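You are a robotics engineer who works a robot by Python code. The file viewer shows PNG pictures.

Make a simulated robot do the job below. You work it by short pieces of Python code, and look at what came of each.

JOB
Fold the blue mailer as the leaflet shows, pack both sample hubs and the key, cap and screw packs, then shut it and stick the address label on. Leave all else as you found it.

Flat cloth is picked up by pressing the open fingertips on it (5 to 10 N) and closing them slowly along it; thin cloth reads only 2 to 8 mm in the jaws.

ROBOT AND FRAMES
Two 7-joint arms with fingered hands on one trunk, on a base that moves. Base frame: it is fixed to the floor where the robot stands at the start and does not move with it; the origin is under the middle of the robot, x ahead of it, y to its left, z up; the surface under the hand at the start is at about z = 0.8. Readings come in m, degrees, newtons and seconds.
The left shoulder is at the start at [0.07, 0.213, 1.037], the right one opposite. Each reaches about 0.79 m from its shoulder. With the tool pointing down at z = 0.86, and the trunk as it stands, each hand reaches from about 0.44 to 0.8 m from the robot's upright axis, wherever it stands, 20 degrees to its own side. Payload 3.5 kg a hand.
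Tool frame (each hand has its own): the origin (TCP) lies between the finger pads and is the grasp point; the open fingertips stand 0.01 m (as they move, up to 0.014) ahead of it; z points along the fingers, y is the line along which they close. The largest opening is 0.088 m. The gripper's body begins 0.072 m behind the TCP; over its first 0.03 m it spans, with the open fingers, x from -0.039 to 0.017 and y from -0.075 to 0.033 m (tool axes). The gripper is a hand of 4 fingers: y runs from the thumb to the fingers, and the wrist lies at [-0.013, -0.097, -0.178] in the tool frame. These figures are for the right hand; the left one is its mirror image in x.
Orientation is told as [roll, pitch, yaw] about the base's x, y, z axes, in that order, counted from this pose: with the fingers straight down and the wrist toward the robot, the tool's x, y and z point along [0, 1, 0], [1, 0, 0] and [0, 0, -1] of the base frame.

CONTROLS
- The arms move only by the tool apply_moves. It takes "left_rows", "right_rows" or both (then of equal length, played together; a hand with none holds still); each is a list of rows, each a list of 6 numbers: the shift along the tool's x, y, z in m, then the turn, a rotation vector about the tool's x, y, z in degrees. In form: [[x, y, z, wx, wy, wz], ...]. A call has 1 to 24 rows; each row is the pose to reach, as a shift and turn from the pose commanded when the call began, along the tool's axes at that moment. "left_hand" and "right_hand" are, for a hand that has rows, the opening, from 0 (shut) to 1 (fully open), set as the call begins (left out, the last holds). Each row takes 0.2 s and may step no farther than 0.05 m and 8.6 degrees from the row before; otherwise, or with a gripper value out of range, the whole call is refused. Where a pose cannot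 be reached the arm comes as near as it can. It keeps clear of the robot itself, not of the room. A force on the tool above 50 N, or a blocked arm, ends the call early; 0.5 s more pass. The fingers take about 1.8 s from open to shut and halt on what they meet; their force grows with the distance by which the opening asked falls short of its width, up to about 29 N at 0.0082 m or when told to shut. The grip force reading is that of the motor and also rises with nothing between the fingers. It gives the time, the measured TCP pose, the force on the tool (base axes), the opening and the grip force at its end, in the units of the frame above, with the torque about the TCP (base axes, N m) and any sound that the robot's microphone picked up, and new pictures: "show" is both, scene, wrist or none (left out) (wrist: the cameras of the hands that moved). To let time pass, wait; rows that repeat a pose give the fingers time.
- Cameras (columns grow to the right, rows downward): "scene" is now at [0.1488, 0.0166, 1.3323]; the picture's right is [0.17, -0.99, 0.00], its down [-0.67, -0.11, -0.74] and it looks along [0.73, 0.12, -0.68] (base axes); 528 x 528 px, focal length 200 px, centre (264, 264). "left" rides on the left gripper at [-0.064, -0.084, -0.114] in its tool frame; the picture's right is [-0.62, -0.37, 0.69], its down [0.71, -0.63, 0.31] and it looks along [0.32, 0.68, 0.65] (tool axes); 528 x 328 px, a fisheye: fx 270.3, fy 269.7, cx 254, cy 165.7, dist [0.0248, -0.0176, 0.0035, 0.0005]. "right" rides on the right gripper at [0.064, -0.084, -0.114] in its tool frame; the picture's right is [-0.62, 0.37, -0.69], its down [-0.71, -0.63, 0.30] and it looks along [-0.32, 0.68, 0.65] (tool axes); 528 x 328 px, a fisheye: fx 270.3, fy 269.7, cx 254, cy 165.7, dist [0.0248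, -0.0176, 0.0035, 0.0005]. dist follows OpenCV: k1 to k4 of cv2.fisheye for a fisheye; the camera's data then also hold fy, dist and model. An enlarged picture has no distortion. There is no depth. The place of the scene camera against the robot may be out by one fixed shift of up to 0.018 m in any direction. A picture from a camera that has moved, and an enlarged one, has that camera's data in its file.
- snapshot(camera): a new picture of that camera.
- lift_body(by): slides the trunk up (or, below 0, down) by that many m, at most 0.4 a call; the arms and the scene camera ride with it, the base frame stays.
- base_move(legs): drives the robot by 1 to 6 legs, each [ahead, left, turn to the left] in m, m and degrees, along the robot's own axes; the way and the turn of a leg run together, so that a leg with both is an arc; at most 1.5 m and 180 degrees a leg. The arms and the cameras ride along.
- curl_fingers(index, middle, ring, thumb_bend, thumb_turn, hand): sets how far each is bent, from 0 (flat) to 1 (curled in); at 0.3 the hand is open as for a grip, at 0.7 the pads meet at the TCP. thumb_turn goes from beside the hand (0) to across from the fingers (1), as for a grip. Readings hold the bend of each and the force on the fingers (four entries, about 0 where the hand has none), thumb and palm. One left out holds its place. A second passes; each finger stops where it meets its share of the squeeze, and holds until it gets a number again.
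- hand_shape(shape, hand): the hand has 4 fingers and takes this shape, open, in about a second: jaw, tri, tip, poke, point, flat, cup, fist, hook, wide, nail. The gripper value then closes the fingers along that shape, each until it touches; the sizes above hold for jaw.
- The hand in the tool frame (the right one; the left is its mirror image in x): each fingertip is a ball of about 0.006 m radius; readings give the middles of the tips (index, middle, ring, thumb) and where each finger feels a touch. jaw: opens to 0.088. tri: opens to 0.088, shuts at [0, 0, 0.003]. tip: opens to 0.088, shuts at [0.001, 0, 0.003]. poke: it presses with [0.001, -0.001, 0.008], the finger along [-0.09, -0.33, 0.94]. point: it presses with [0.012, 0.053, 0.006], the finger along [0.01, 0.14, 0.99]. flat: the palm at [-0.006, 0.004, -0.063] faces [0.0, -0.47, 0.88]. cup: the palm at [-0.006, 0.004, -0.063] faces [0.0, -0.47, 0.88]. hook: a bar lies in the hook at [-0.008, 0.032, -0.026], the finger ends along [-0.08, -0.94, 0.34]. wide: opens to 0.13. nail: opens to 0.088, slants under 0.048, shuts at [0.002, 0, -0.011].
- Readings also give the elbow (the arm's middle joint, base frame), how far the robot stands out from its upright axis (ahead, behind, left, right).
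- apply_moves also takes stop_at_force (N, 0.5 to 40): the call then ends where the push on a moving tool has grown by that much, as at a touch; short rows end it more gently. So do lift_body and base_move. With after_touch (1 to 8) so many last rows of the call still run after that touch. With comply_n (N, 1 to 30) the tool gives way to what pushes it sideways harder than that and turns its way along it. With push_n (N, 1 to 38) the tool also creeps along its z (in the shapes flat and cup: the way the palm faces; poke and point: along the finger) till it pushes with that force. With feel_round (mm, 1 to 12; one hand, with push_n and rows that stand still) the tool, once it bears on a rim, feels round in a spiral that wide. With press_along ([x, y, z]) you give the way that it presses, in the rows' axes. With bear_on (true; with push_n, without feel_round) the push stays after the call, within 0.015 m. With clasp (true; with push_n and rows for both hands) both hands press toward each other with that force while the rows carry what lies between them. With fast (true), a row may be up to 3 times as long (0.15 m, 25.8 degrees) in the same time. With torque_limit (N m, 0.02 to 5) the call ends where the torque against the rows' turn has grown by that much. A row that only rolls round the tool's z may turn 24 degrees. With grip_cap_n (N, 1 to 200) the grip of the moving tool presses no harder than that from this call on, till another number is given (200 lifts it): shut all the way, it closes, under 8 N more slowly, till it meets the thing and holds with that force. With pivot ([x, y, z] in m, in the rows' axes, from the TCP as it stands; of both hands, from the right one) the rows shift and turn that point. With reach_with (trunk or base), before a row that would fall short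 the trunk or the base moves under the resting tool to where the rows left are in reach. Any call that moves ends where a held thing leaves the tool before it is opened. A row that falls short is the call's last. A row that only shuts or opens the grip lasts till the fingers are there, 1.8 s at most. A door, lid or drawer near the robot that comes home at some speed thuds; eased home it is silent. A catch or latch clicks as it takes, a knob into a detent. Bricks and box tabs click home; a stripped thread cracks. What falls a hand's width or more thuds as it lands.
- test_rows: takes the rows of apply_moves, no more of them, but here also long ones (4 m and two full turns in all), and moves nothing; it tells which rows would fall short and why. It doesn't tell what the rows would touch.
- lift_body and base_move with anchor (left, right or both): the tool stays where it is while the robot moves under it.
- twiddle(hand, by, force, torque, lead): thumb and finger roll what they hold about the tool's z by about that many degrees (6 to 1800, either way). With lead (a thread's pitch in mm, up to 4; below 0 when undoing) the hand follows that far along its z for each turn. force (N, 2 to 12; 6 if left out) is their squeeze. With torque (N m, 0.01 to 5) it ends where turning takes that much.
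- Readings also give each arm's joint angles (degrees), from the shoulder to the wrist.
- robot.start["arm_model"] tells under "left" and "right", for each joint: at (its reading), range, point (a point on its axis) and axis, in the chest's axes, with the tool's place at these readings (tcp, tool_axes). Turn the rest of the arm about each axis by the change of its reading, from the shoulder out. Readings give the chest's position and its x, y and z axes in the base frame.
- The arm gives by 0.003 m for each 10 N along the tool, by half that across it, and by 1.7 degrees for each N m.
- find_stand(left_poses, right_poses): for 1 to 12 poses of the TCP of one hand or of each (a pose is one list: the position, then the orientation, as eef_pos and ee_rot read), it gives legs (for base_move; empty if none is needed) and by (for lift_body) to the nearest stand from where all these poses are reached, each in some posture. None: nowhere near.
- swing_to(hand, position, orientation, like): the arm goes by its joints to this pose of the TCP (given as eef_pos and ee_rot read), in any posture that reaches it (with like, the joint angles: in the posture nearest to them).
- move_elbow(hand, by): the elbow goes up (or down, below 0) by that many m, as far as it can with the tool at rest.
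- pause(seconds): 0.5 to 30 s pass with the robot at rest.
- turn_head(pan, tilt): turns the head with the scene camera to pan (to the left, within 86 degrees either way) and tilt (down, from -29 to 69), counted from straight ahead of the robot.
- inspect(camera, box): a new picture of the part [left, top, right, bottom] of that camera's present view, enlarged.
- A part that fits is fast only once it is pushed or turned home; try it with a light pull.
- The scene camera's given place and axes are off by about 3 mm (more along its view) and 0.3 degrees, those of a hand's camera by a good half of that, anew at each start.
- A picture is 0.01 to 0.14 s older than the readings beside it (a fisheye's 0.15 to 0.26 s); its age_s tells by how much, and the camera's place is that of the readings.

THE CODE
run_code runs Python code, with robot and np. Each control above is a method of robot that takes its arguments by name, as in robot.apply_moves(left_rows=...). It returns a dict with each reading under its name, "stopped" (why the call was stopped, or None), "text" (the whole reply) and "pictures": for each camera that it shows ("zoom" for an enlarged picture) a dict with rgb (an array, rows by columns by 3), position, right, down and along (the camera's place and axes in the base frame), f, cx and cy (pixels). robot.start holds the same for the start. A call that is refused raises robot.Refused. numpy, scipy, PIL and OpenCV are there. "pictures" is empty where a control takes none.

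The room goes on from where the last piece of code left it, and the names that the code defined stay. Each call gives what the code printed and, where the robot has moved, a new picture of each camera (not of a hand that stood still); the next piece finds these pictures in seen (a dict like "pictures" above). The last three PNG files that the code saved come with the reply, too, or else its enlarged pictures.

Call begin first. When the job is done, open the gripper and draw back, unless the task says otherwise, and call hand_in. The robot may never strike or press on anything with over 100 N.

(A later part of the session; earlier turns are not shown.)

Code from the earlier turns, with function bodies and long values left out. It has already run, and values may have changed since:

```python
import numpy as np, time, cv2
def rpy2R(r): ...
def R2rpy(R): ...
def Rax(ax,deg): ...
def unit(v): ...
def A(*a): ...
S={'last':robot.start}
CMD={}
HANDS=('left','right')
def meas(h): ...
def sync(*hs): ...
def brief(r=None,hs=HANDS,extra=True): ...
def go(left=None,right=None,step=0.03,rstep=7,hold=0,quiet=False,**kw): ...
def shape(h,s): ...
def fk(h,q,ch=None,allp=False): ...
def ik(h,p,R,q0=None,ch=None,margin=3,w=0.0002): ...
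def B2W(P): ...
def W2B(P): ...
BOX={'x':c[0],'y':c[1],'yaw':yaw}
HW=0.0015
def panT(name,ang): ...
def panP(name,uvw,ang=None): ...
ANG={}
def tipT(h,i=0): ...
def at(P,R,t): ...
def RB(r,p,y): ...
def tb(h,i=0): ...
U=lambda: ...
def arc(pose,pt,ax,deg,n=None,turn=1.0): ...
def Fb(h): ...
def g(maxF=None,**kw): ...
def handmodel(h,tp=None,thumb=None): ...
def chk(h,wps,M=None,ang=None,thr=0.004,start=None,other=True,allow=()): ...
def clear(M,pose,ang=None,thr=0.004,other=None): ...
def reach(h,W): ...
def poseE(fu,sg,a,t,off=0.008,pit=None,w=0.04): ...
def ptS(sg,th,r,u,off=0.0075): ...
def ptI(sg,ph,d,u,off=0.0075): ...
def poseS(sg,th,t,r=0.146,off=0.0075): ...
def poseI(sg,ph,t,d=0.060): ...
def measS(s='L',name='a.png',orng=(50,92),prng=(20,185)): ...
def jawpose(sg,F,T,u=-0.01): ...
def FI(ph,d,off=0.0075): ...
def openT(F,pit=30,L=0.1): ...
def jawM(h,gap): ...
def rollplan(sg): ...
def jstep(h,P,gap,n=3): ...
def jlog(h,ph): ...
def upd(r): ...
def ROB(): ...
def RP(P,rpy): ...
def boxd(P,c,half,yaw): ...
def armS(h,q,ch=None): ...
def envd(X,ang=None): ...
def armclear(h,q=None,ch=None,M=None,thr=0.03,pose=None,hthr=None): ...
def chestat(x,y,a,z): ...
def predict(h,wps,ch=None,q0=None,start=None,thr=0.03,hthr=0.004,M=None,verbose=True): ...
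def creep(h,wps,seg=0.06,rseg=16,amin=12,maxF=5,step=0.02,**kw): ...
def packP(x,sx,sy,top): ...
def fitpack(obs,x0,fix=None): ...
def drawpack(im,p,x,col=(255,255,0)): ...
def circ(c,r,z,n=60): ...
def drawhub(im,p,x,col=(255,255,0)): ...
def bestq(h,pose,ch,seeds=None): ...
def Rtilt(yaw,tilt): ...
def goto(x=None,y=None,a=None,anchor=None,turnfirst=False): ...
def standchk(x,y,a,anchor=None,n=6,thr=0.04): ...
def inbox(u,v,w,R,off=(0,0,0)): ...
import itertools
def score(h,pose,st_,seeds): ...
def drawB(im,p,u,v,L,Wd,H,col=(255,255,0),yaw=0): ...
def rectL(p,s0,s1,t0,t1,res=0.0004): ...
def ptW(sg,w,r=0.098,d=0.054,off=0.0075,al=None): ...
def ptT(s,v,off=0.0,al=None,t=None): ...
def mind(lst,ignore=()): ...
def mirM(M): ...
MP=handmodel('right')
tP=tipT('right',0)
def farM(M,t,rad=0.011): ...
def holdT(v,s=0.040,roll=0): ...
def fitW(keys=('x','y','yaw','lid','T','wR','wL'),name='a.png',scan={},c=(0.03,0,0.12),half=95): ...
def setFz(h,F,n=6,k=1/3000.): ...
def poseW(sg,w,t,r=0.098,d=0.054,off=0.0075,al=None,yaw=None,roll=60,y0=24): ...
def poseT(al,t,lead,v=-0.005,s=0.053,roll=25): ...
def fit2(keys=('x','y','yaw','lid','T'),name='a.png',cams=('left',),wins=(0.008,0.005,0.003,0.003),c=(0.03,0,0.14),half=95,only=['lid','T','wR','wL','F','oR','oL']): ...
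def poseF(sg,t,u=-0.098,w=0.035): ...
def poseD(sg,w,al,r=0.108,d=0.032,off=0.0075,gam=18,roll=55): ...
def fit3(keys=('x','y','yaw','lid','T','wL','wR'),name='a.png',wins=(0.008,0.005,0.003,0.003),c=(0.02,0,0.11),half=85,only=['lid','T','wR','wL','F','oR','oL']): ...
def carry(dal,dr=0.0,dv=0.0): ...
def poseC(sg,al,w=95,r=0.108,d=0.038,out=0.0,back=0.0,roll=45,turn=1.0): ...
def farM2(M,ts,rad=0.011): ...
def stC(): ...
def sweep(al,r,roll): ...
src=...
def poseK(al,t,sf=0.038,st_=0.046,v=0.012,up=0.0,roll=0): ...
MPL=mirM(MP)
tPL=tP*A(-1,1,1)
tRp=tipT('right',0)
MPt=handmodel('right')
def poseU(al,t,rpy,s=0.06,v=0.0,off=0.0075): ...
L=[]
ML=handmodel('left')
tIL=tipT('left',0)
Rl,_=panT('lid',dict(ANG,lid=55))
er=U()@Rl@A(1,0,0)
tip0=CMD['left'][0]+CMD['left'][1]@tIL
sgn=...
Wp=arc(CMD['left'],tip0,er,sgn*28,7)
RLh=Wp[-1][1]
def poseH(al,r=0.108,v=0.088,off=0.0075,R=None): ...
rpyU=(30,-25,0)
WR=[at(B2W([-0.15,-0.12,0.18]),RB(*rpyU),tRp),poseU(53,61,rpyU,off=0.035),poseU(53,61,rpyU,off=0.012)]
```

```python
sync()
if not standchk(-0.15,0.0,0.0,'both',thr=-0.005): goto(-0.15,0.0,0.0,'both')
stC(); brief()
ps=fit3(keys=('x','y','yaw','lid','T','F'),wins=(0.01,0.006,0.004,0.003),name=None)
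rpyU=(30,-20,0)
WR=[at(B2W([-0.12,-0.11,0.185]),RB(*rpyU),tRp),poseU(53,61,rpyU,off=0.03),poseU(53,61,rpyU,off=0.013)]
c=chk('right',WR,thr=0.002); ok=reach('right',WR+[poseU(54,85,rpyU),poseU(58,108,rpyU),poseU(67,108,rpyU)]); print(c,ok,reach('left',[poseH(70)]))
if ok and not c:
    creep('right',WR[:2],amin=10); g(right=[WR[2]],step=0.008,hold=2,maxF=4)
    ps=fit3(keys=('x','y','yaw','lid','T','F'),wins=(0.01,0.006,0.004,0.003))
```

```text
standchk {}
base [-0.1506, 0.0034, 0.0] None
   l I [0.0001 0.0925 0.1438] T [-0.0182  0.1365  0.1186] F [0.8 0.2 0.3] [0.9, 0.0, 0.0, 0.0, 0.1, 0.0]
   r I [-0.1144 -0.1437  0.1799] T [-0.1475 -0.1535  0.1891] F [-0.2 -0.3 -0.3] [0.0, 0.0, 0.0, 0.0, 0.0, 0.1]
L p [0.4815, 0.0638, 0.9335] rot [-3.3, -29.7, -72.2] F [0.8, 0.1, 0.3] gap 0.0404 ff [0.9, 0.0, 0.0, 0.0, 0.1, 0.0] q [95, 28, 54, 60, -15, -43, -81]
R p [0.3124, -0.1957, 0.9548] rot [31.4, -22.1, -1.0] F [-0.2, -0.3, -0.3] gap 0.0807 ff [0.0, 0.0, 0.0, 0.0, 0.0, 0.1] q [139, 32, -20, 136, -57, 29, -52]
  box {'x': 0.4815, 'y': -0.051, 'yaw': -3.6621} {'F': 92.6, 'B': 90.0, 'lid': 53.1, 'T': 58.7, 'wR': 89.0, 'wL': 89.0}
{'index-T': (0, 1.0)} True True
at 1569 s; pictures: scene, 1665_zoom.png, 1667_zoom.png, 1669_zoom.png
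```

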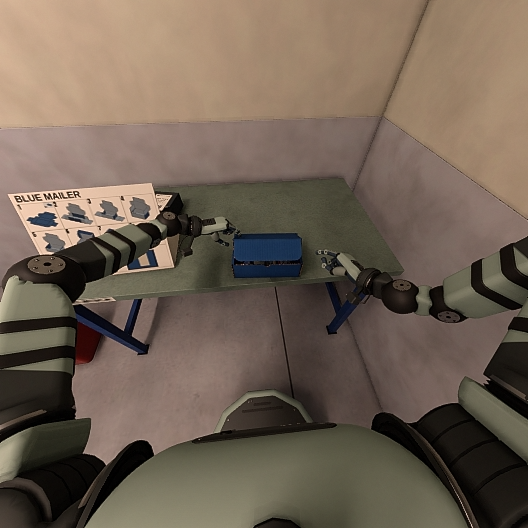

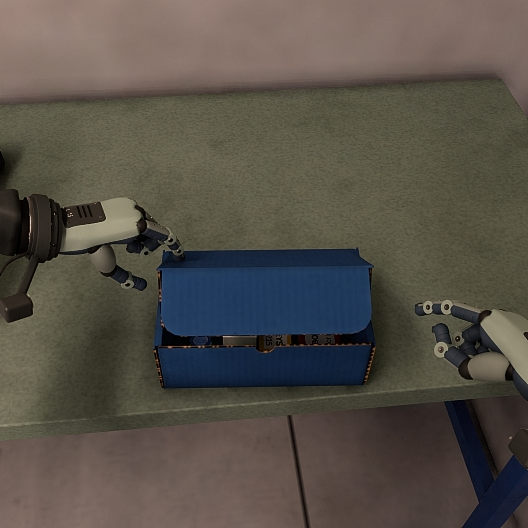

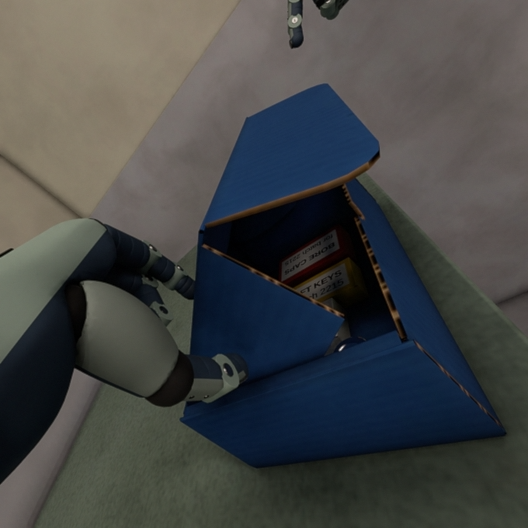

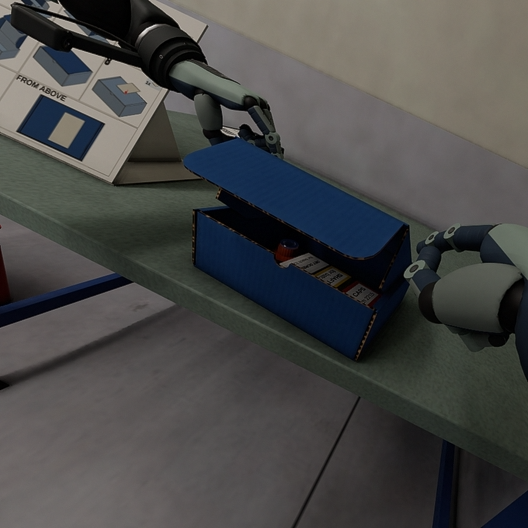

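```python
tRp=tipT('right',0); print(tRp)
WR=[at(B2W([-0.12,-0.11,0.185]),RB(*rpyU),tRp),poseU(53,59,rpyU,off=0.03),poseU(53,59,rpyU,off=0.013)]
creep('right',WR[:2],amin=10); g(right=[WR[2]],step=0.008,hold=2,maxF=4)
def logU():
    print('   R',tb('right',0).round(4),Fb('right').round(1),S['last']['right_finger forces'][0],' L',tb('left',0).round(4),Fb('left').round(1),S['last']['left_finger forces'][0])
for t in (70,82,94):
    b0=dict(BOX); g(right=[poseU(53.5,t,rpyU)],step=0.004,hold=3,maxF=8); print(t); logU(); ANG['T']=t
    ps=fit3(keys=('x','y','yaw','lid','T'),wins=(0.012,0.008,0.005,0.003))
    if abs(BOX['x']-b0['x'])>0.005: print('slides'); break
```

```text
[ 0.0108  0.0524 -0.0002]
right at [0.327, -0.0524, 0.9514] [29.9, -20.0, -4.0] q [140  -6   7 136 -23  57   6] {'hand-box': 21}
70
   R [-0.0976 -0.0008  0.1435] [-0.8 -0.6  1.1] 1.1  L [0.002  0.0928 0.1423] [ 0.3 -0.   0.5] 0.3
  box {'x': 0.4818, 'y': -0.0508, 'yaw': -3.6365} {'F': 92.6, 'B': 90.0, 'lid': 53.5, 'T': 68.2, 'wR': 89.0, 'wL': 89.0}
82
   R [-0.0904  0.0009  0.1326] [-1.   0.5  1.8] 1.5  L [0.0016 0.0926 0.1422] [0.1 0.  0.1] 0.0
  box {'x': 0.4816, 'y': -0.0506, 'yaw': -3.6091} {'F': 92.6, 'B': 90.0, 'lid': 53.9, 'T': 80.5, 'wR': 89.0, 'wL': 89.0}
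94
   R [-0.0811 -0.0011  0.1212] [-1.4  0.1  1.7] 2.5  L [0.0018 0.0923 0.1423] [0.2 0.  0.1] 0.0
  box {'x': 0.489, 'y': -0.0505, 'yaw': -2.3028} {'F': 92.6, 'B': 90.0, 'lid': 55.7, 'T': 85.6, 'wR': 89.0, 'wL': 89.0}
slides
at 1579 s; pictures: scene, right, a.png, w_a.png
```

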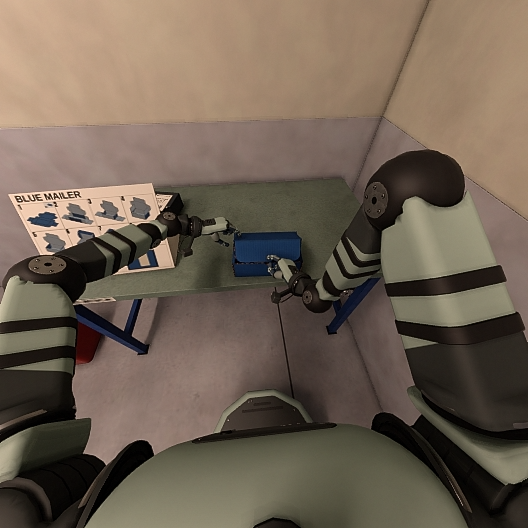

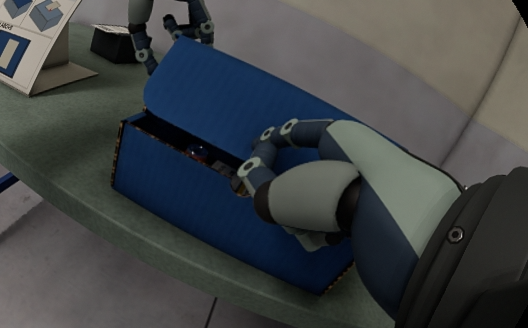

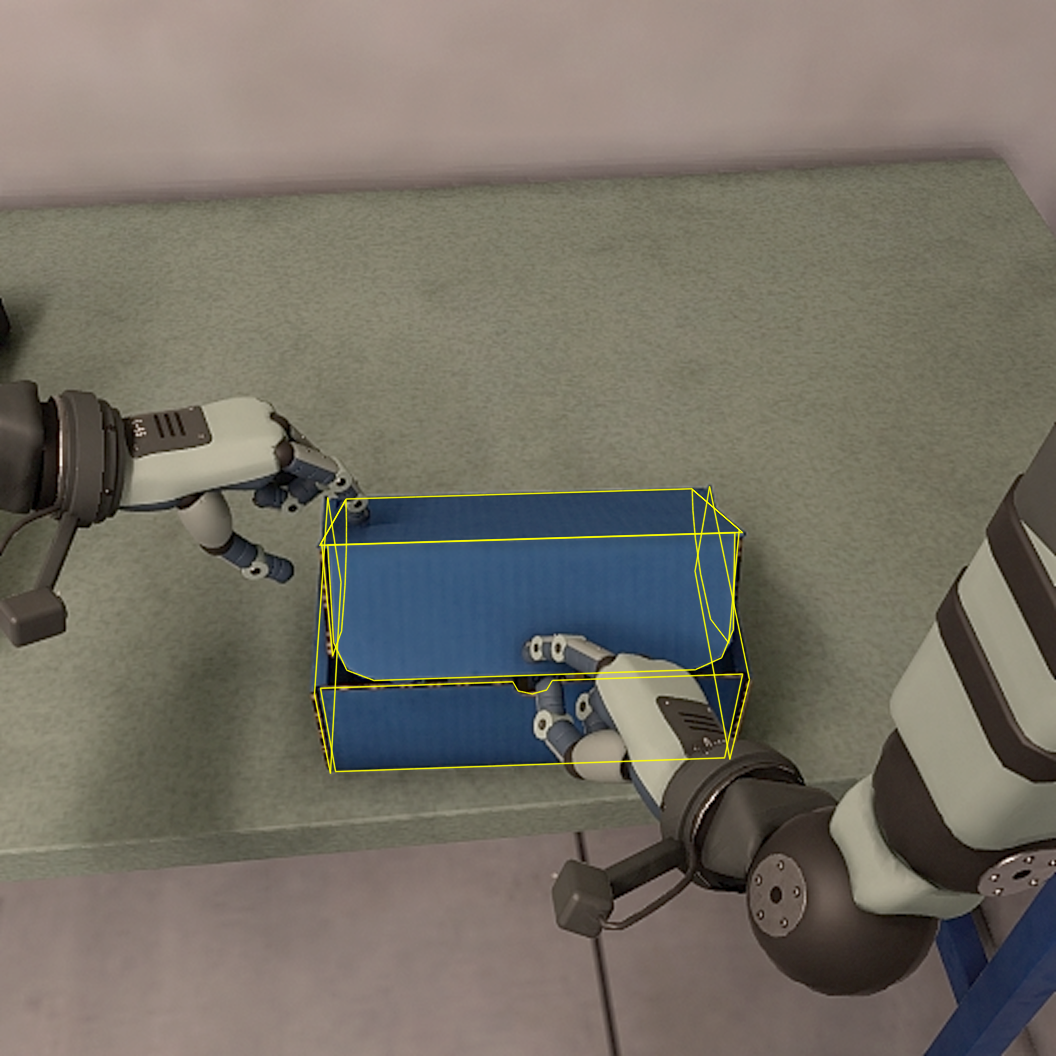

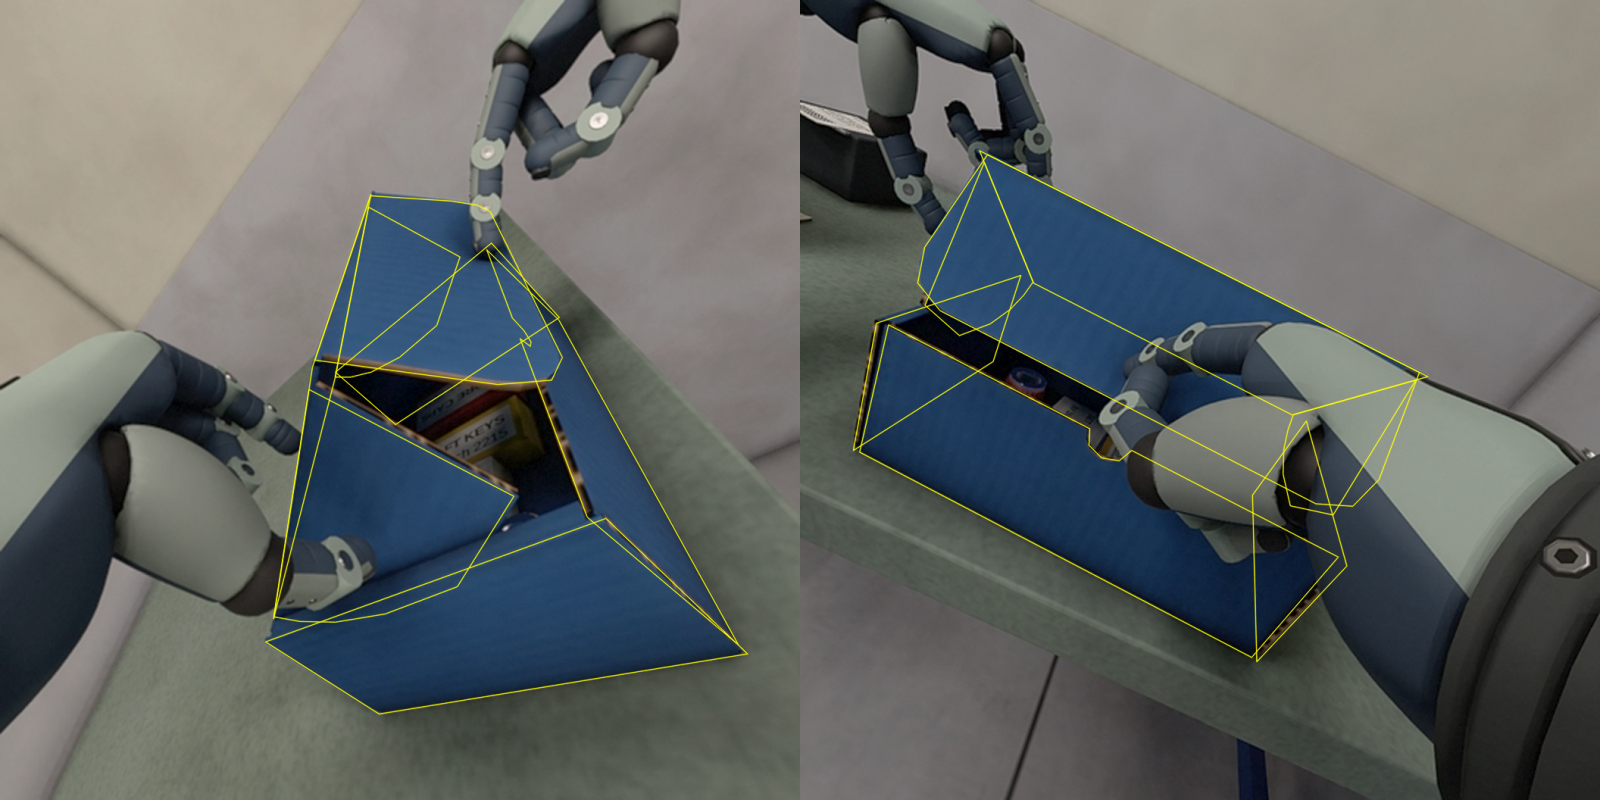

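```python
import inspect
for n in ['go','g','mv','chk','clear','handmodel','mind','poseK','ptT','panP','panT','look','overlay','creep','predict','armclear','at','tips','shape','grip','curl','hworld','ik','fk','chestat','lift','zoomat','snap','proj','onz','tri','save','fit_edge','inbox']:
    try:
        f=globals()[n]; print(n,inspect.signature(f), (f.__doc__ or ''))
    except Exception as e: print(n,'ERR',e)
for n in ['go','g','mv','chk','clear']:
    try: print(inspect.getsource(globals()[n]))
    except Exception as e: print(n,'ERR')
ps=fit3()
stC()
print(S['last']['text'])
```

```text
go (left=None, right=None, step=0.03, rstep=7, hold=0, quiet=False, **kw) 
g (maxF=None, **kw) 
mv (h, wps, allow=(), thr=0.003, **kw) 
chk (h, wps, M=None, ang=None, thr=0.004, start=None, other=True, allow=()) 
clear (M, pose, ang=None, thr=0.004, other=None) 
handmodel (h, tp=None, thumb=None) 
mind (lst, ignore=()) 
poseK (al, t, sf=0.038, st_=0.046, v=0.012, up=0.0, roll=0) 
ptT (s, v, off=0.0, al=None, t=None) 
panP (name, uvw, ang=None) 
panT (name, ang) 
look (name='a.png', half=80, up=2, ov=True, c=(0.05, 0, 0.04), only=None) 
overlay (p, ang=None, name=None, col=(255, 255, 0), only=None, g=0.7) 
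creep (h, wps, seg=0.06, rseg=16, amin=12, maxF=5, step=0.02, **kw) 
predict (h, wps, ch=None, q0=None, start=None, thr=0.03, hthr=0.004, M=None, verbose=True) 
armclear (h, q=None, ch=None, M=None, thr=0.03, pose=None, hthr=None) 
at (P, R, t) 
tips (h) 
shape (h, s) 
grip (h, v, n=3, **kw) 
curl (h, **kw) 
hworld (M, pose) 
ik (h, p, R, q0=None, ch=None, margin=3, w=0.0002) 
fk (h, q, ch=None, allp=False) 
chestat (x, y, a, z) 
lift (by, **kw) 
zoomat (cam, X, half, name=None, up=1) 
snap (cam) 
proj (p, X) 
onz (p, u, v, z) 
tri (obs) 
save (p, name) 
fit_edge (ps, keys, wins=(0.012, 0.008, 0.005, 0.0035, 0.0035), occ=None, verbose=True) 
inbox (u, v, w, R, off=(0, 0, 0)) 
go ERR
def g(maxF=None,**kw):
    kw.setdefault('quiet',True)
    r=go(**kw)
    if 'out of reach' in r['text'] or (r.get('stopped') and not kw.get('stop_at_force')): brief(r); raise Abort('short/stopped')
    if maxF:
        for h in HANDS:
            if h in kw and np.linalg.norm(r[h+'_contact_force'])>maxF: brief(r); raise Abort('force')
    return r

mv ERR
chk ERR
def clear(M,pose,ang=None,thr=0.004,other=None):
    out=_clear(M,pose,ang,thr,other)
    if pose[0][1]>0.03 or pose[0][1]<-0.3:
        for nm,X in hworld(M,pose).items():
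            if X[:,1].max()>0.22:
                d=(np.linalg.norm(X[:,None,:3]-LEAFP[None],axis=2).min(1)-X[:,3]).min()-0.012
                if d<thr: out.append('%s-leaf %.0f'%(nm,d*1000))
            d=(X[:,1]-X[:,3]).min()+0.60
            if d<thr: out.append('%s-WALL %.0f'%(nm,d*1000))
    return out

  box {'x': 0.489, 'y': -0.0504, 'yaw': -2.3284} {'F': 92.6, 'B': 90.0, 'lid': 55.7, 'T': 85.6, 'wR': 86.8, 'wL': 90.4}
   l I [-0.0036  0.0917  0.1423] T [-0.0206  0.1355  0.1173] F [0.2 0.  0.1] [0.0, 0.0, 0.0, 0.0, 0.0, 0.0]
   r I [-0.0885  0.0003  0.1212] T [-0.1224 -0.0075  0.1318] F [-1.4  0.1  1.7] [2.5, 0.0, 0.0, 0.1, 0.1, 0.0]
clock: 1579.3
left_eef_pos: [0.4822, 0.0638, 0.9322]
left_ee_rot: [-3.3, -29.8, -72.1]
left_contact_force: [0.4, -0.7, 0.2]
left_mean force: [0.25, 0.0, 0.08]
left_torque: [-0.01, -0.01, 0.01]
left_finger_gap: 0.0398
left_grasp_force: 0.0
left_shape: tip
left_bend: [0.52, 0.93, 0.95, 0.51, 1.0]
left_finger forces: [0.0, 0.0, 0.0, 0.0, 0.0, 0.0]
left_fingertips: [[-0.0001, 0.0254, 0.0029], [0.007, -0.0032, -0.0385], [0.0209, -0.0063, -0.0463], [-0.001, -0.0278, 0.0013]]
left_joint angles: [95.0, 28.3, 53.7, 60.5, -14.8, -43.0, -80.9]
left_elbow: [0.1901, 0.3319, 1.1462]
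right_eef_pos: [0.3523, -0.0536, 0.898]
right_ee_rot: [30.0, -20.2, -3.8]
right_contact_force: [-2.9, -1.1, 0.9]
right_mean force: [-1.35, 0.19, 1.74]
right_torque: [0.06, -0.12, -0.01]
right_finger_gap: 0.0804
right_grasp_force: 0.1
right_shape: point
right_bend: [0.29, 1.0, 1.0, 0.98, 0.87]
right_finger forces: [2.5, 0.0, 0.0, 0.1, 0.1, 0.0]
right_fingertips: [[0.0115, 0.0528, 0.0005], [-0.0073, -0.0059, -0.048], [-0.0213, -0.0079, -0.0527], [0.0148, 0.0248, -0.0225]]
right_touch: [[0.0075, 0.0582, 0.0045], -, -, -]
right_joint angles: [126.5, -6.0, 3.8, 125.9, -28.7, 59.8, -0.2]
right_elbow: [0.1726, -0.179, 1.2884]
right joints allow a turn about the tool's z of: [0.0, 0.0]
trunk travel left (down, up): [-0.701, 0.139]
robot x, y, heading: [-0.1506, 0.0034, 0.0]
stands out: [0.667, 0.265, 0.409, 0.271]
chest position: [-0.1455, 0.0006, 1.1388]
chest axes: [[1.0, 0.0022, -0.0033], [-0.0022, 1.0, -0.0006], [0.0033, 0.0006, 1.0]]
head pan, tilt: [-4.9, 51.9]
at 1579 s; pictures: a.png, w_a.png
```

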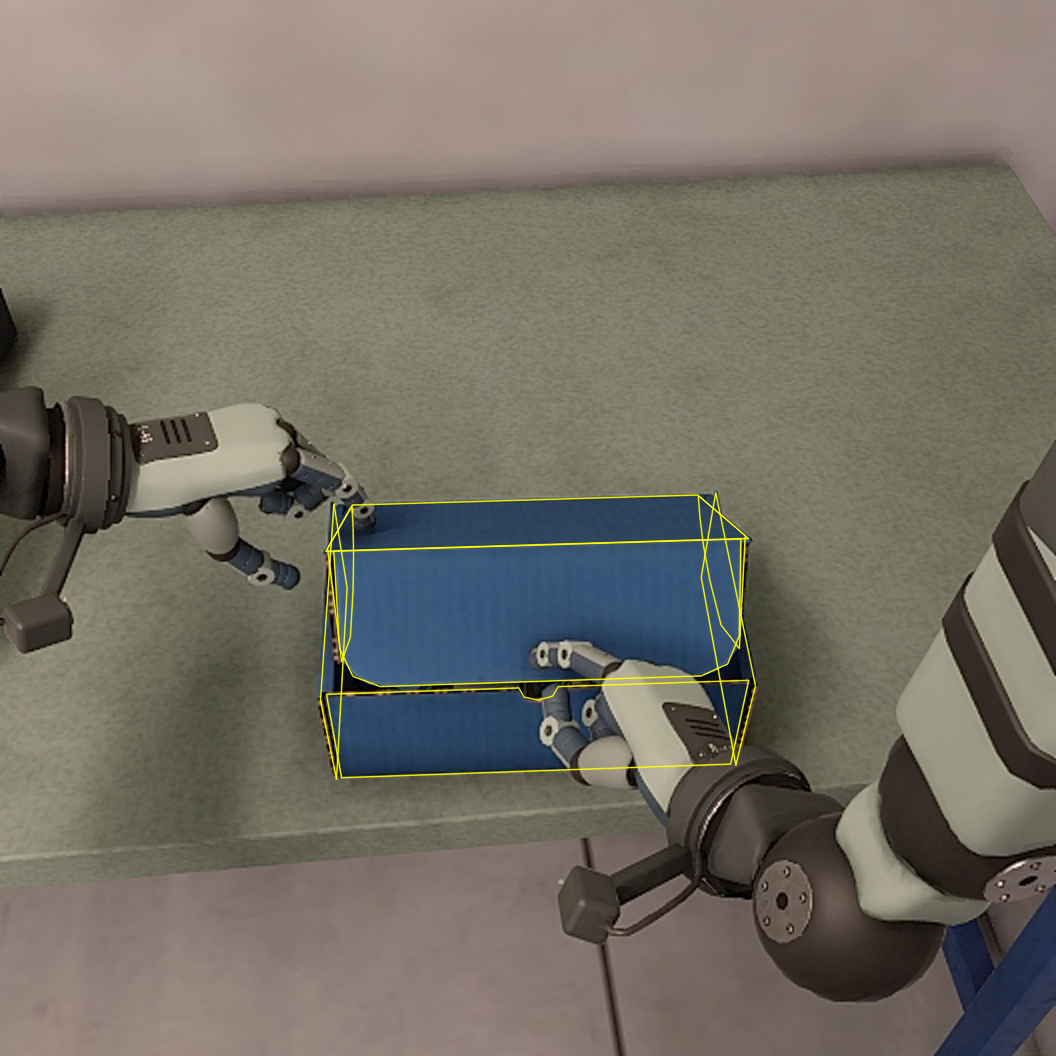

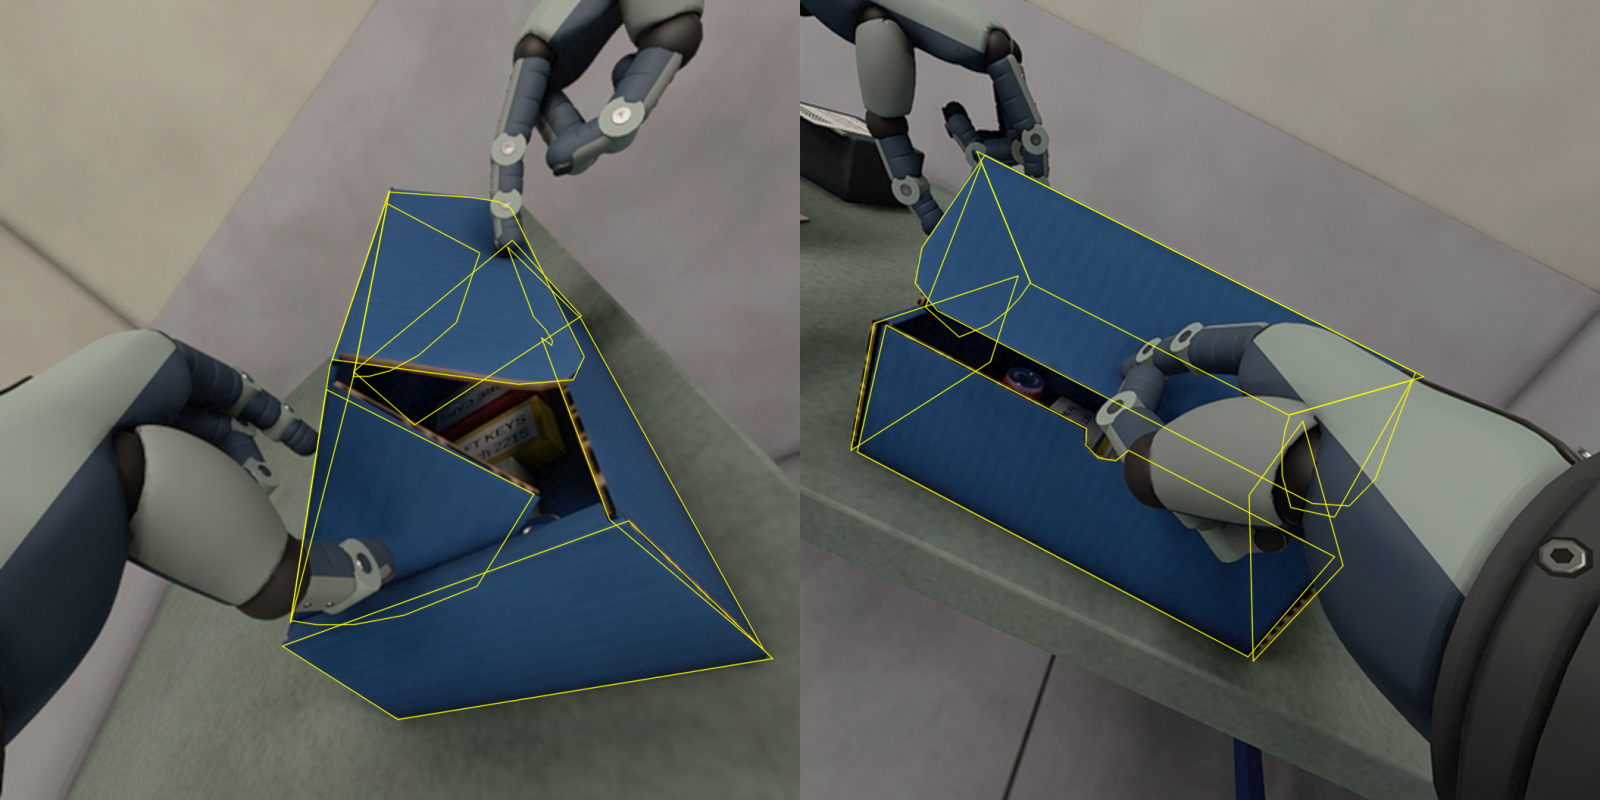

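```python
qL=np.array(S['last']['left_joint angles']); qR=np.array(S['last']['right_joint angles'])
for h in HANDS: print(h,[ (j['range']) for j in robot.start['arm_model'][h]['joints']] if 'joints' in robot.start['arm_model'][h] else robot.start['arm_model'][h])
print(fk('left',qL,allp=True))
print('tPL',tPL,'tRp',tRp,'tIL',tIL,'HW',HW)
print({k:(v.shape, v[:,3].max().round(3)) for k,v in MPL.items()})
def poseB(al,rpy,r=0.04,v=0.03,off=0.0075): return at(panP('lid',(0.154+r,v,HW-off),dict(ANG,lid=al)),RB(*rpy),tPL)
print(W2B(panP('lid',(0.154+0.04,0.03,HW-0.0075),dict(ANG,lid=56))))
for rpy in [(0,-30,-72),(0,-15,-72),(0,0,-72),(-20,-15,-60),(-30,0,-60),(-30,-15,-45),(-20,0,-80),(0,-10,-90)]:
    P=poseB(56,rpy); fd=U().T@P[1]@A(0.09,-0.33,0.94); wr=P[0]+P[1]@A(0.013,-0.097,-0.178)
    print(rpy,'finger',fd.round(2),'ang to normal',np.degrees(np.arccos(fd@A(-np.cos(np.radians(60)),0,-np.sin(np.radians(60))))).round(0),'wrist',wr.round(3),clear(MPL,P,thr=0.006))
```

```text
left {'at': [169.7, -10.89, -49.17, 108.07, -48.27, -30.85, -3.41], 'range': [[-66.0, 170.0], [-23.0, 147.0], [-147.0, 147.0], [2.0, 144.0], [-84.0, 84.0], [-115.0, 115.0], [-172.0, 172.0]], 'point': [[0.0673, 0.1449, 0.0004], [0.0673, 0.2124, 0.0004], [0.0826, 0.1956, 0.086], [0.1377, 0.178, 0.2864], [0.2774, 0.349, 0.2522], [0.3445, 0.3512, 0.2252], [0.3777, 0.3512, 0.1814]], 'axis': [[0.0, -1.0, -0.0005], [-0.9844, -0.0001, 0.1761], [-0.173, 0.1894, -0.9666], [-0.7231, 0.6419, 0.2552], [0.3719, 0.0505, 0.9269], [0.0469, -0.9983, 0.0355], [-0.6052, -0.0001, 0.7961]], 'slides': [False, False, False, False, False, False, False], 'tcp': [0.4421, 0.3386, 0.0478], 'tool_axes': [[0.0004, 1.0, 0.0004], [1.0, -0.0004, 0.0043], [0.0043, 0.0004, -1.0]]}
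right {'at': [150.85, 9.58, 44.84, 91.02, 48.68, -22.73, -9.61], 'range': [[-66.0, 170.0], [-23.0, 147.0], [-147.0, 147.0], [2.0, 144.0], [-84.0, 84.0], [-115.0, 115.0], [-172.0, 172.0]], 'point': [[0.0673, -0.1459, 0.0003], [0.0673, -0.2134, 0.0002], [0.1096, -0.2281, 0.0766], [0.228, -0.2425, 0.2477], [0.3902, -0.0922, 0.2157], [0.4525, -0.0969, 0.1793], [0.4858, -0.0968, 0.1355]], 'axis': [[0.0, -1.0, -0.0005], [0.8746, 0.0002, -0.4849], [0.4781, -0.1668, 0.8623], [-0.5594, 0.699, 0.4454], [-0.4902, 0.1544, -0.8579], [-0.1327, -0.9859, -0.1016], [0.6051, 0.0006, -0.7961]], 'slides': [False, False, False, False, False, False, False], 'tcp': [0.5502, -0.0841, 0.0019], 'tool_axes': [[-0.0001, 1.0, 0.0006], [1.0, 0.0001, 0.0042], [0.0042, 0.0006, -1.0]]}
(array([0.4787, 0.0635, 0.9346]), array([[ 0.9598,  0.2632,  0.098 ],
       [ 0.2768, -0.8273, -0.4889],
       [-0.0476,  0.4963, -0.8668]]), [array([-0.0785,  0.1456,  1.1389]), array([-0.0787,  0.2131,  1.1389]), array([-0.0011,  0.2553,  1.1456]), array([0.1924, 0.3331, 1.1452]), array([0.3875, 0.2704, 1.056 ]), array([0.448 , 0.2341, 1.04  ]), array([0.4609, 0.1852, 1.0184])])
tPL [-0.0018  0.0032  0.0041] tRp [ 0.0108  0.0524 -0.0002] tIL [0.     0.0266 0.0036] HW 0.0015
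{'index': ((14, 4), np.float64(0.008)), 'middle': ((14, 4), np.float64(0.008)), 'ring': ((14, 4), np.float64(0.008)), 'thumb': ((17, 4), np.float64(0.014)), 'palm': ((21, 4), np.float64(0.014)), 'wrist': ((5, 4), np.float64(0.045)), 'cam': ((5, 4), np.float64(0.019))}
[0.048  0.03   0.1071]
(0, -30, -72) finger [ 0.14 -0.15 -0.98] ang to normal 39.0 wrist [0.504 0.153 1.015] ['index-lid -0', 'thumb-lid -3']
(0, -15, -72) finger [ 0.06  0.1  -0.99] ang to normal 34.0 wrist [0.514 0.12  1.057] ['index-lid -0']
(0, 0, -72) finger [-0.02  0.34 -0.94] ang to normal 35.0 wrist [0.525 0.078 1.089] ['index-lid -0']
(-20, -15, -60) finger [-0.25 -0.05 -0.97] ang to normal 16.0 wrist [0.541 0.137 1.042] ['index-lid -0']
(-30, 0, -60) finger [-0.5   0.09 -0.86] ang to normal 5.0 wrist [0.584 0.115 1.057] ['index-lid -0']
(-30, -15, -45) finger [-0.35 -0.21 -0.92] ang to normal 15.0 wrist [0.523 0.148 1.026] ['index-lid -0']
(-20, 0, -80) finger [-0.29  0.28 -0.91] ang to normal 20.0 wrist [0.6   0.087 1.073] ['index-lid -0']
(0, -10, -90) finger [ 0.09  0.16 -0.98] ang to normal 36.0 wrist [0.558 0.107 1.069] ['index-lid -0']
at 1579 s; pictures: none, as the robot has not moved
```

```python
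zc=S['last']['chest position'][2]
LIM={h:np.array(robot.start['arm_model'][h]['range']) for h in HANDS}
def marg(h,q): return np.minimum(q-LIM[h][:,0],LIM[h][:,1]-q)
RW=[poseU(a,t,rpyU) for a,t in ((56,86),(57,97),(58,108),(62,109),(67,108))]
for (x,y,a) in [(-0.151,0.003,0),(-0.12,0.003,0),(-0.13,0.003,-10),(-0.13,0.02,-15),(-0.11,0.02,-15),(-0.12,0.02,-20)]:
    ch=chestat(x,y,a,zc); q=qR; out=[]
    for P in RW:
        q,e,ea=ik('right',*P,q,ch); out.append((round(e*1000),round(q[3])))
    print((x,y,a),'R',out,'marg',marg('right',q).min().round(),armclear('right',q,ch))
    for rpy in [(0,-15,-72),(-20,-15,-60),(-10,-10,-60),(-30,-15,-45),(-10,-10,-45)]:
        q,e,ea=ik('left',*poseB(56,rpy),qL,ch)
        print('     L',rpy,round(e*1000),q.round(),armclear('left',q,ch))
```

```text
(-0.151, 0.003, 0) R [(0, 124), (0, 121), (0, 118), (0, 117), (0, 116)] marg 16.0 {'hand-box': 1}
     L (0, -15, -72) 8 [ 85.  -4.  51.  11.  -0. -58. -81.] {'cam-box': 28, 'hand-box': -7}
     L (-20, -15, -60) 22 [ 84.  -2.  56.  11.  -0. -61. -66.] {'hand-box': -8}
     L (-10, -10, -60) 11 [ 86.  -5.  46.  11.   0. -57. -64.] {'hand-box': -8}
     L (-30, -15, -45) 13 [ 82.  -1.  60.  11.   0. -57. -55.] {'hand-box': -8}
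     L (-10, -10, -45) 0 [ 94.   1.  49.  33.   8. -37. -59.] {'hand-box': -6}
(-0.12, 0.003, 0) R [(0, 130), (0, 127), (0, 124), (0, 123), (0, 122)] marg 15.0 {'hand-box': 1}
     L (0, -15, -72) 0 [ 93.   5.  48.  37.  -4. -47. -77.] {'cam-box': 26, 'hand-box': -6}
     L (-20, -15, -60) 6 [ 84.  -2.  56.  11.  -0. -65. -66.] {'hand-box': -7}
     L (-10, -10, -60) 0 [ 93.   2.  48.  31.   2. -50. -66.] {'hand-box': -6}
     L (-30, -15, -45) 0 [ 85.   5.  61.  25.   2. -54. -56.] {'hand-box': -8}
     L (-10, -10, -45) 0 [ 99.   9.  52.  54.  10. -26. -60.] {'hand-box': -6}
(-0.13, 0.003, -10) R [(0, 120), (0, 117), (0, 114), (0, 113), (0, 112)] marg 9.0 {'hand-box': 1}
     L (0, -15, -72) 0 [100.  22.  45.  54.  -4. -39. -79.] {'cam-box': 26, 'hand-box': -6}
     L (-20, -15, -60) 0 [ 90.  19.  54.  36.  -1. -55. -65.] {'hand-box': -7}
     L (-10, -10, -60) 0 [100.  20.  47.  51.   3. -40. -68.] {'hand-box': -6}
     L (-30, -15, -45) 0 [ 90.  26.  60.  48.   1. -43. -56.] {'hand-box': -8}
     L (-10, -10, -45) 0 [104.  25.  49.  66.  10. -20. -61.] {'hand-box': -6}
(-0.13, 0.02, -15) R [(0, 116), (0, 113), (0, 110), (0, 109), (0, 108)] marg 7.0 {'hand-box': 1}
     L (0, -15, -72) 0 [102.  29.  44.  62.  -3. -34. -79.] {'cam-box': 26, 'hand-box': -6}
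     L (-20, -15, -60) 0 [ 94.  28.  53.  48.  -1. -48. -65.] {'hand-box': -7}
     L (-10, -10, -60) 0 [102.  27.  46.  59.   4. -35. -68.] {'hand-box': -6}
     L (-30, -15, -45) 0 [ 92.  34.  58.  56.   0. -38. -56.] {'hand-box': -8}
     L (-10, -10, -45) 0 [106.  31.  48.  72.  11. -16. -60.] {'hand-box': -6}
(-0.11, 0.02, -15) R [(0, 120), (0, 118), (0, 115), (0, 113), (0, 112)] marg 7.0 {'hand-box': 1}
     L (0, -15, -72) 0 [105.  32.  43.  70.  -2. -30. -80.] {'cam-box': 26, 'hand-box': -6}
     L (-20, -15, -60) 0 [ 97.  32.  51.  58.  -1. -42. -66.] {'hand-box': -7}
     L (-10, -10, -60) 0 [105.  30.  45.  68.   5. -31. -68.] {'hand-box': -6}
     L (-30, -15, -45) 0 [ 95.  37.  56.  65.  -0. -33. -56.] {'hand-box': -8}
     L (-10, -10, -45) 0 [108.  34.  48.  79.  11. -12. -60.] {'hand-box': -6}
(-0.12, 0.02, -20) R [(0, 114), (0, 111), (0, 108), (0, 107), (0, 106)] marg 3.0 {'hand-box': 1}
     L (0, -15, -72) 0 [107.  39.  41.  73.  -1. -29. -82.] {'cam-box': 26, 'hand-box': -6}
     L (-20, -15, -60) 0 [ 99.  39.  50.  61.  -1. -42. -66.] {'hand-box': -7}
     L (-10, -10, -60) 0 [107.  37.  43.  70.   6. -30. -70.] {'hand-box': -6}
     L (-30, -15, -45) 0 [ 96.  44.  55.  68.  -0. -33. -57.] {'hand-box': -8}
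     L (-10, -10, -45) 0 [110.  41.  46.  82.  12. -11. -61.] {'hand-box': -6}
at 1579 s; pictures: none, as the robot has not moved
```

```python
ch=chestat(*S['last']['robot x, y, heading'],zc)
MPLf=farM(MPL,tPL)
for rpy in [(-10,-10,-45),(-10,-15,-45),(-15,-15,-40),(-20,-15,-35),(-10,-20,-50),(-20,-10,-30),(-5,-15,-50)]:
    for r,v in ((0.04,0.03),(0.04,0.015)):
        o=[]
        for al in (56,67):
            P=poseB(al,rpy,r=r,v=v); q,e,ea=ik('left',*P,qL,ch); fd=U().T@P[1]@A(0.09,-0.33,0.94)
            o.append((round(e*1000),round(q[3]),clear(MPLf,P,ang=dict(ANG,lid=al),thr=0.012)))
        print(rpy,v,fd.round(2),'cam',W2B(P[0]+P[1]@A(-0.064,-0.084,-0.114)).round(3),o)
```

```text
(-10, -10, -45) 0.03 [-0.17  0.06 -0.98] cam [-0.062  0.078  0.211] [(0, 33, ['index-lid 12', 'thumb-lid 7']), (0, 37, [])]
(-10, -10, -45) 0.015 [-0.17  0.06 -0.98] cam [-0.062  0.063  0.211] [(0, 30, ['index-lid 12', 'thumb-lid 7']), (0, 35, [])]
(-10, -15, -45) 0.03 [-0.11  0.   -0.99] cam [-0.069  0.084  0.201] [(0, 41, ['index-lid 12', 'thumb-lid 3']), (0, 44, ['thumb-lid 11'])]
(-10, -15, -45) 0.015 [-0.11  0.   -0.99] cam [-0.069  0.069  0.201] [(0, 39, ['index-lid 12', 'thumb-lid 3']), (0, 42, ['thumb-lid 11'])]
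(-15, -15, -40) 0.03 [-0.16 -0.07 -0.98] cam [-0.066  0.083  0.204] [(0, 41, ['index-lid 12', 'thumb-lid 3']), (0, 44, ['thumb-lid 11'])]
(-15, -15, -40) 0.015 [-0.16 -0.07 -0.98] cam [-0.066  0.068  0.204] [(0, 40, ['index-lid 12', 'thumb-lid 3']), (0, 42, ['thumb-lid 11'])]
(-20, -15, -35) 0.03 [-0.2  -0.15 -0.97] cam [-0.064  0.083  0.206] [(0, 42, ['thumb-lid 2']), (0, 45, ['thumb-lid 10'])]
(-20, -15, -35) 0.015 [-0.2  -0.15 -0.97] cam [-0.064  0.068  0.206] [(0, 41, ['thumb-lid 2']), (0, 44, ['thumb-lid 10'])]
(-10, -20, -50) 0.03 [-0.05 -0.06 -1.  ] cam [-0.069  0.1    0.191] [(0, 38, ['index-lid 11', 'thumb-lid 1']), (0, 41, ['thumb-lid 8'])]
(-10, -20, -50) 0.015 [-0.05 -0.06 -1.  ] cam [-0.069  0.085  0.191] [(0, 36, ['index-lid 11', 'thumb-lid 1']), (0, 39, ['thumb-lid 8'])]
(-20, -10, -30) 0.03 [-0.26 -0.12 -0.96] cam [-0.06   0.069  0.216] [(0, 43, ['thumb-lid 5']), (0, 45, [])]
(-20, -10, -30) 0.015 [-0.26 -0.12 -0.96] cam [-0.06   0.054  0.216] [(0, 41, ['thumb-lid 5']), (0, 44, [])]
(-5, -15, -50) 0.03 [-0.04  0.06 -1.  ] cam [-0.071  0.086  0.197] [(0, 41, ['index-lid 11', 'thumb-lid 3']), (0, 44, ['thumb-lid 11'])]
(-5, -15, -50) 0.015 [-0.04  0.06 -1.  ] cam [-0.071  0.071  0.197] [(0, 40, ['index-lid 11', 'thumb-lid 3']), (0, 43, ['thumb-lid 11'])]
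at 1579 s; pictures: none, as the robot has not moved
```

```python
rpyB=(-20,-8,-30)
p0,R0=CMD['left']
g(left=[(p0+A(0.01,0.01,0.05),R0)],step=0.015,maxF=4)
shape('left','poke')
P1=poseB(56,rpyB,r=0.04,v=0.015,off=0.0075); 
W=[(P1[0]+A(-0.01,0.02,0.075),P1[1]),(P1[0]+A(0,0,0.009),P1[1])]
print(predict('left',W,M=MPL)); print(reach('left',W))
```

```text
!! off left [ 0.0006  0.     -0.0006] 78.2
pred left {} ikerr 0.1343 q [  76    1   83   11    0  -79 -108]
({}, array([  75.7715,    0.9774,   83.167 ,   11.2267,   -0.0041,  -78.6418, -108.2743]), np.float64(0.13429407810919114))
True
at 1583 s; pictures: scene, left
```

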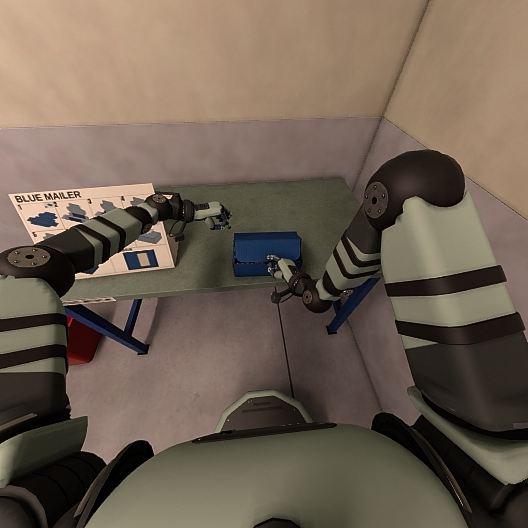

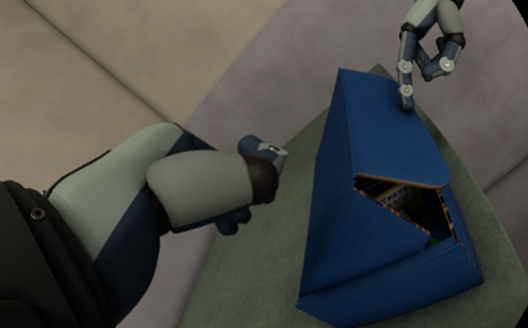

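```python
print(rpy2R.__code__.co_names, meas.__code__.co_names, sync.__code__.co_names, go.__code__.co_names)
R0=np.array([[0.,1,0],[1,0,0],[0,0,-1]])
print(S['last']['left_ee_rot'],R2rpy(meas('left')[1]),R2rpy(CMD['left'][1]),CMD['left'][0],S['last']['left_eef_pos'])
print(S['last']['right_ee_rot'],R2rpy(meas('right')[1]),R2rpy(CMD['right'][1]),CMD['right'][0],S['last']['right_eef_pos'])
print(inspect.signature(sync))
```

```text
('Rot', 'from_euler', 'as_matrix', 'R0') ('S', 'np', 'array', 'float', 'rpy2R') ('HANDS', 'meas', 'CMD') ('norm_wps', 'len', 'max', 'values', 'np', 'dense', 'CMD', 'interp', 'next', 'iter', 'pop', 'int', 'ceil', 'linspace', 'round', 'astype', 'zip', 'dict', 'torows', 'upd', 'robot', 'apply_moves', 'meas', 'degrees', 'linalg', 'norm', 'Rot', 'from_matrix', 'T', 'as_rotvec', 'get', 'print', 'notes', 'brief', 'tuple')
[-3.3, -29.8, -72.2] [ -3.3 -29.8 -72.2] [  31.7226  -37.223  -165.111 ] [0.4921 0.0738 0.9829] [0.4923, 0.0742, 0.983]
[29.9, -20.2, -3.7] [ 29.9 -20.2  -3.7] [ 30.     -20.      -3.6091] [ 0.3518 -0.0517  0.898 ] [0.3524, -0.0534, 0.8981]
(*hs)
at 1583 s; pictures: none, as the robot has not moved
```

```python
sync('left'); print(R2rpy(CMD['left'][1]))
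P1=poseB(56,rpyB,r=0.04,v=0.015,off=0.0075); 
W=[(P1[0]+A(-0.01,0.02,0.075),P1[1]),(P1[0]+A(0,0,0.009),P1[1])]
print(predict('left',W,M=MPL)); ok=reach('left',W); print(ok, R2rpy(P1[1]))
for w in W: print(clear(MPL,w,thr=0.01))
```

```text
[ -3.3 -29.8 -72.2]
pred left {} ikerr 0.0000 q [ 96   3  54  40  13 -28 -46]
({}, array([ 95.9318,   2.8055,  53.9358,  40.3782,  13.1399, -28.4069, -46.0245]), np.float64(4.0424012889918434e-06))
True [-20.      -8.     -32.3284]
[]
['index-lid 7']
at 1583 s; pictures: scene
```

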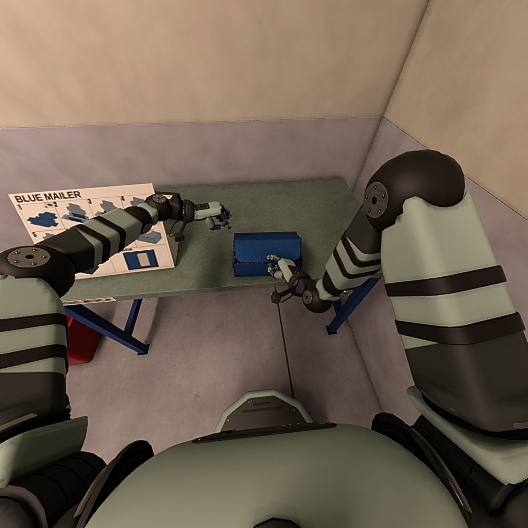

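```python
g(left=[W[0]],step=0.02,rstep=5,maxF=4)
g(left=[W[1]],step=0.012,hold=2,maxF=4); logU()
r=go(left=[(P1[0]+A(0,0,-0.004),P1[1])],step=0.0015,stop_at_force=1.5,quiet=True); print(r['stopped']); g(left=[CMD['left']],hold=3); logU()
ps=fit3(keys=('x','y','yaw','lid','T'))
```

```text
R [-0.0886 -0.0007  0.1218] [-1.2  0.7  1.2] 1.7  L [0.0448 0.0158 0.1166] [ 0.3 -0.1  0.1] 0.0
STOPPED stopped in row 9 (left hand): the force on the tool changed by as much as was asked; the commanded pose now lies on the row's line, as far along as the tool got
stopped in row 9 (left hand): the force on the tool changed by as much as was asked; the commanded pose now lies on the row's line, as far along as the tool got
   R [-0.0903 -0.0006  0.1241] [-2.1  0.2  0.8] 1.6  L [0.0447 0.0164 0.1073] [0.7 0.3 0.6] 1.1
  box {'x': 0.4895, 'y': -0.0501, 'yaw': -2.4419} {'F': 92.6, 'B': 90.0, 'lid': 55.4, 'T': 84.0, 'wR': 86.8, 'wL': 90.4}
at 1591 s; pictures: scene, left, a.png, w_a.png
```

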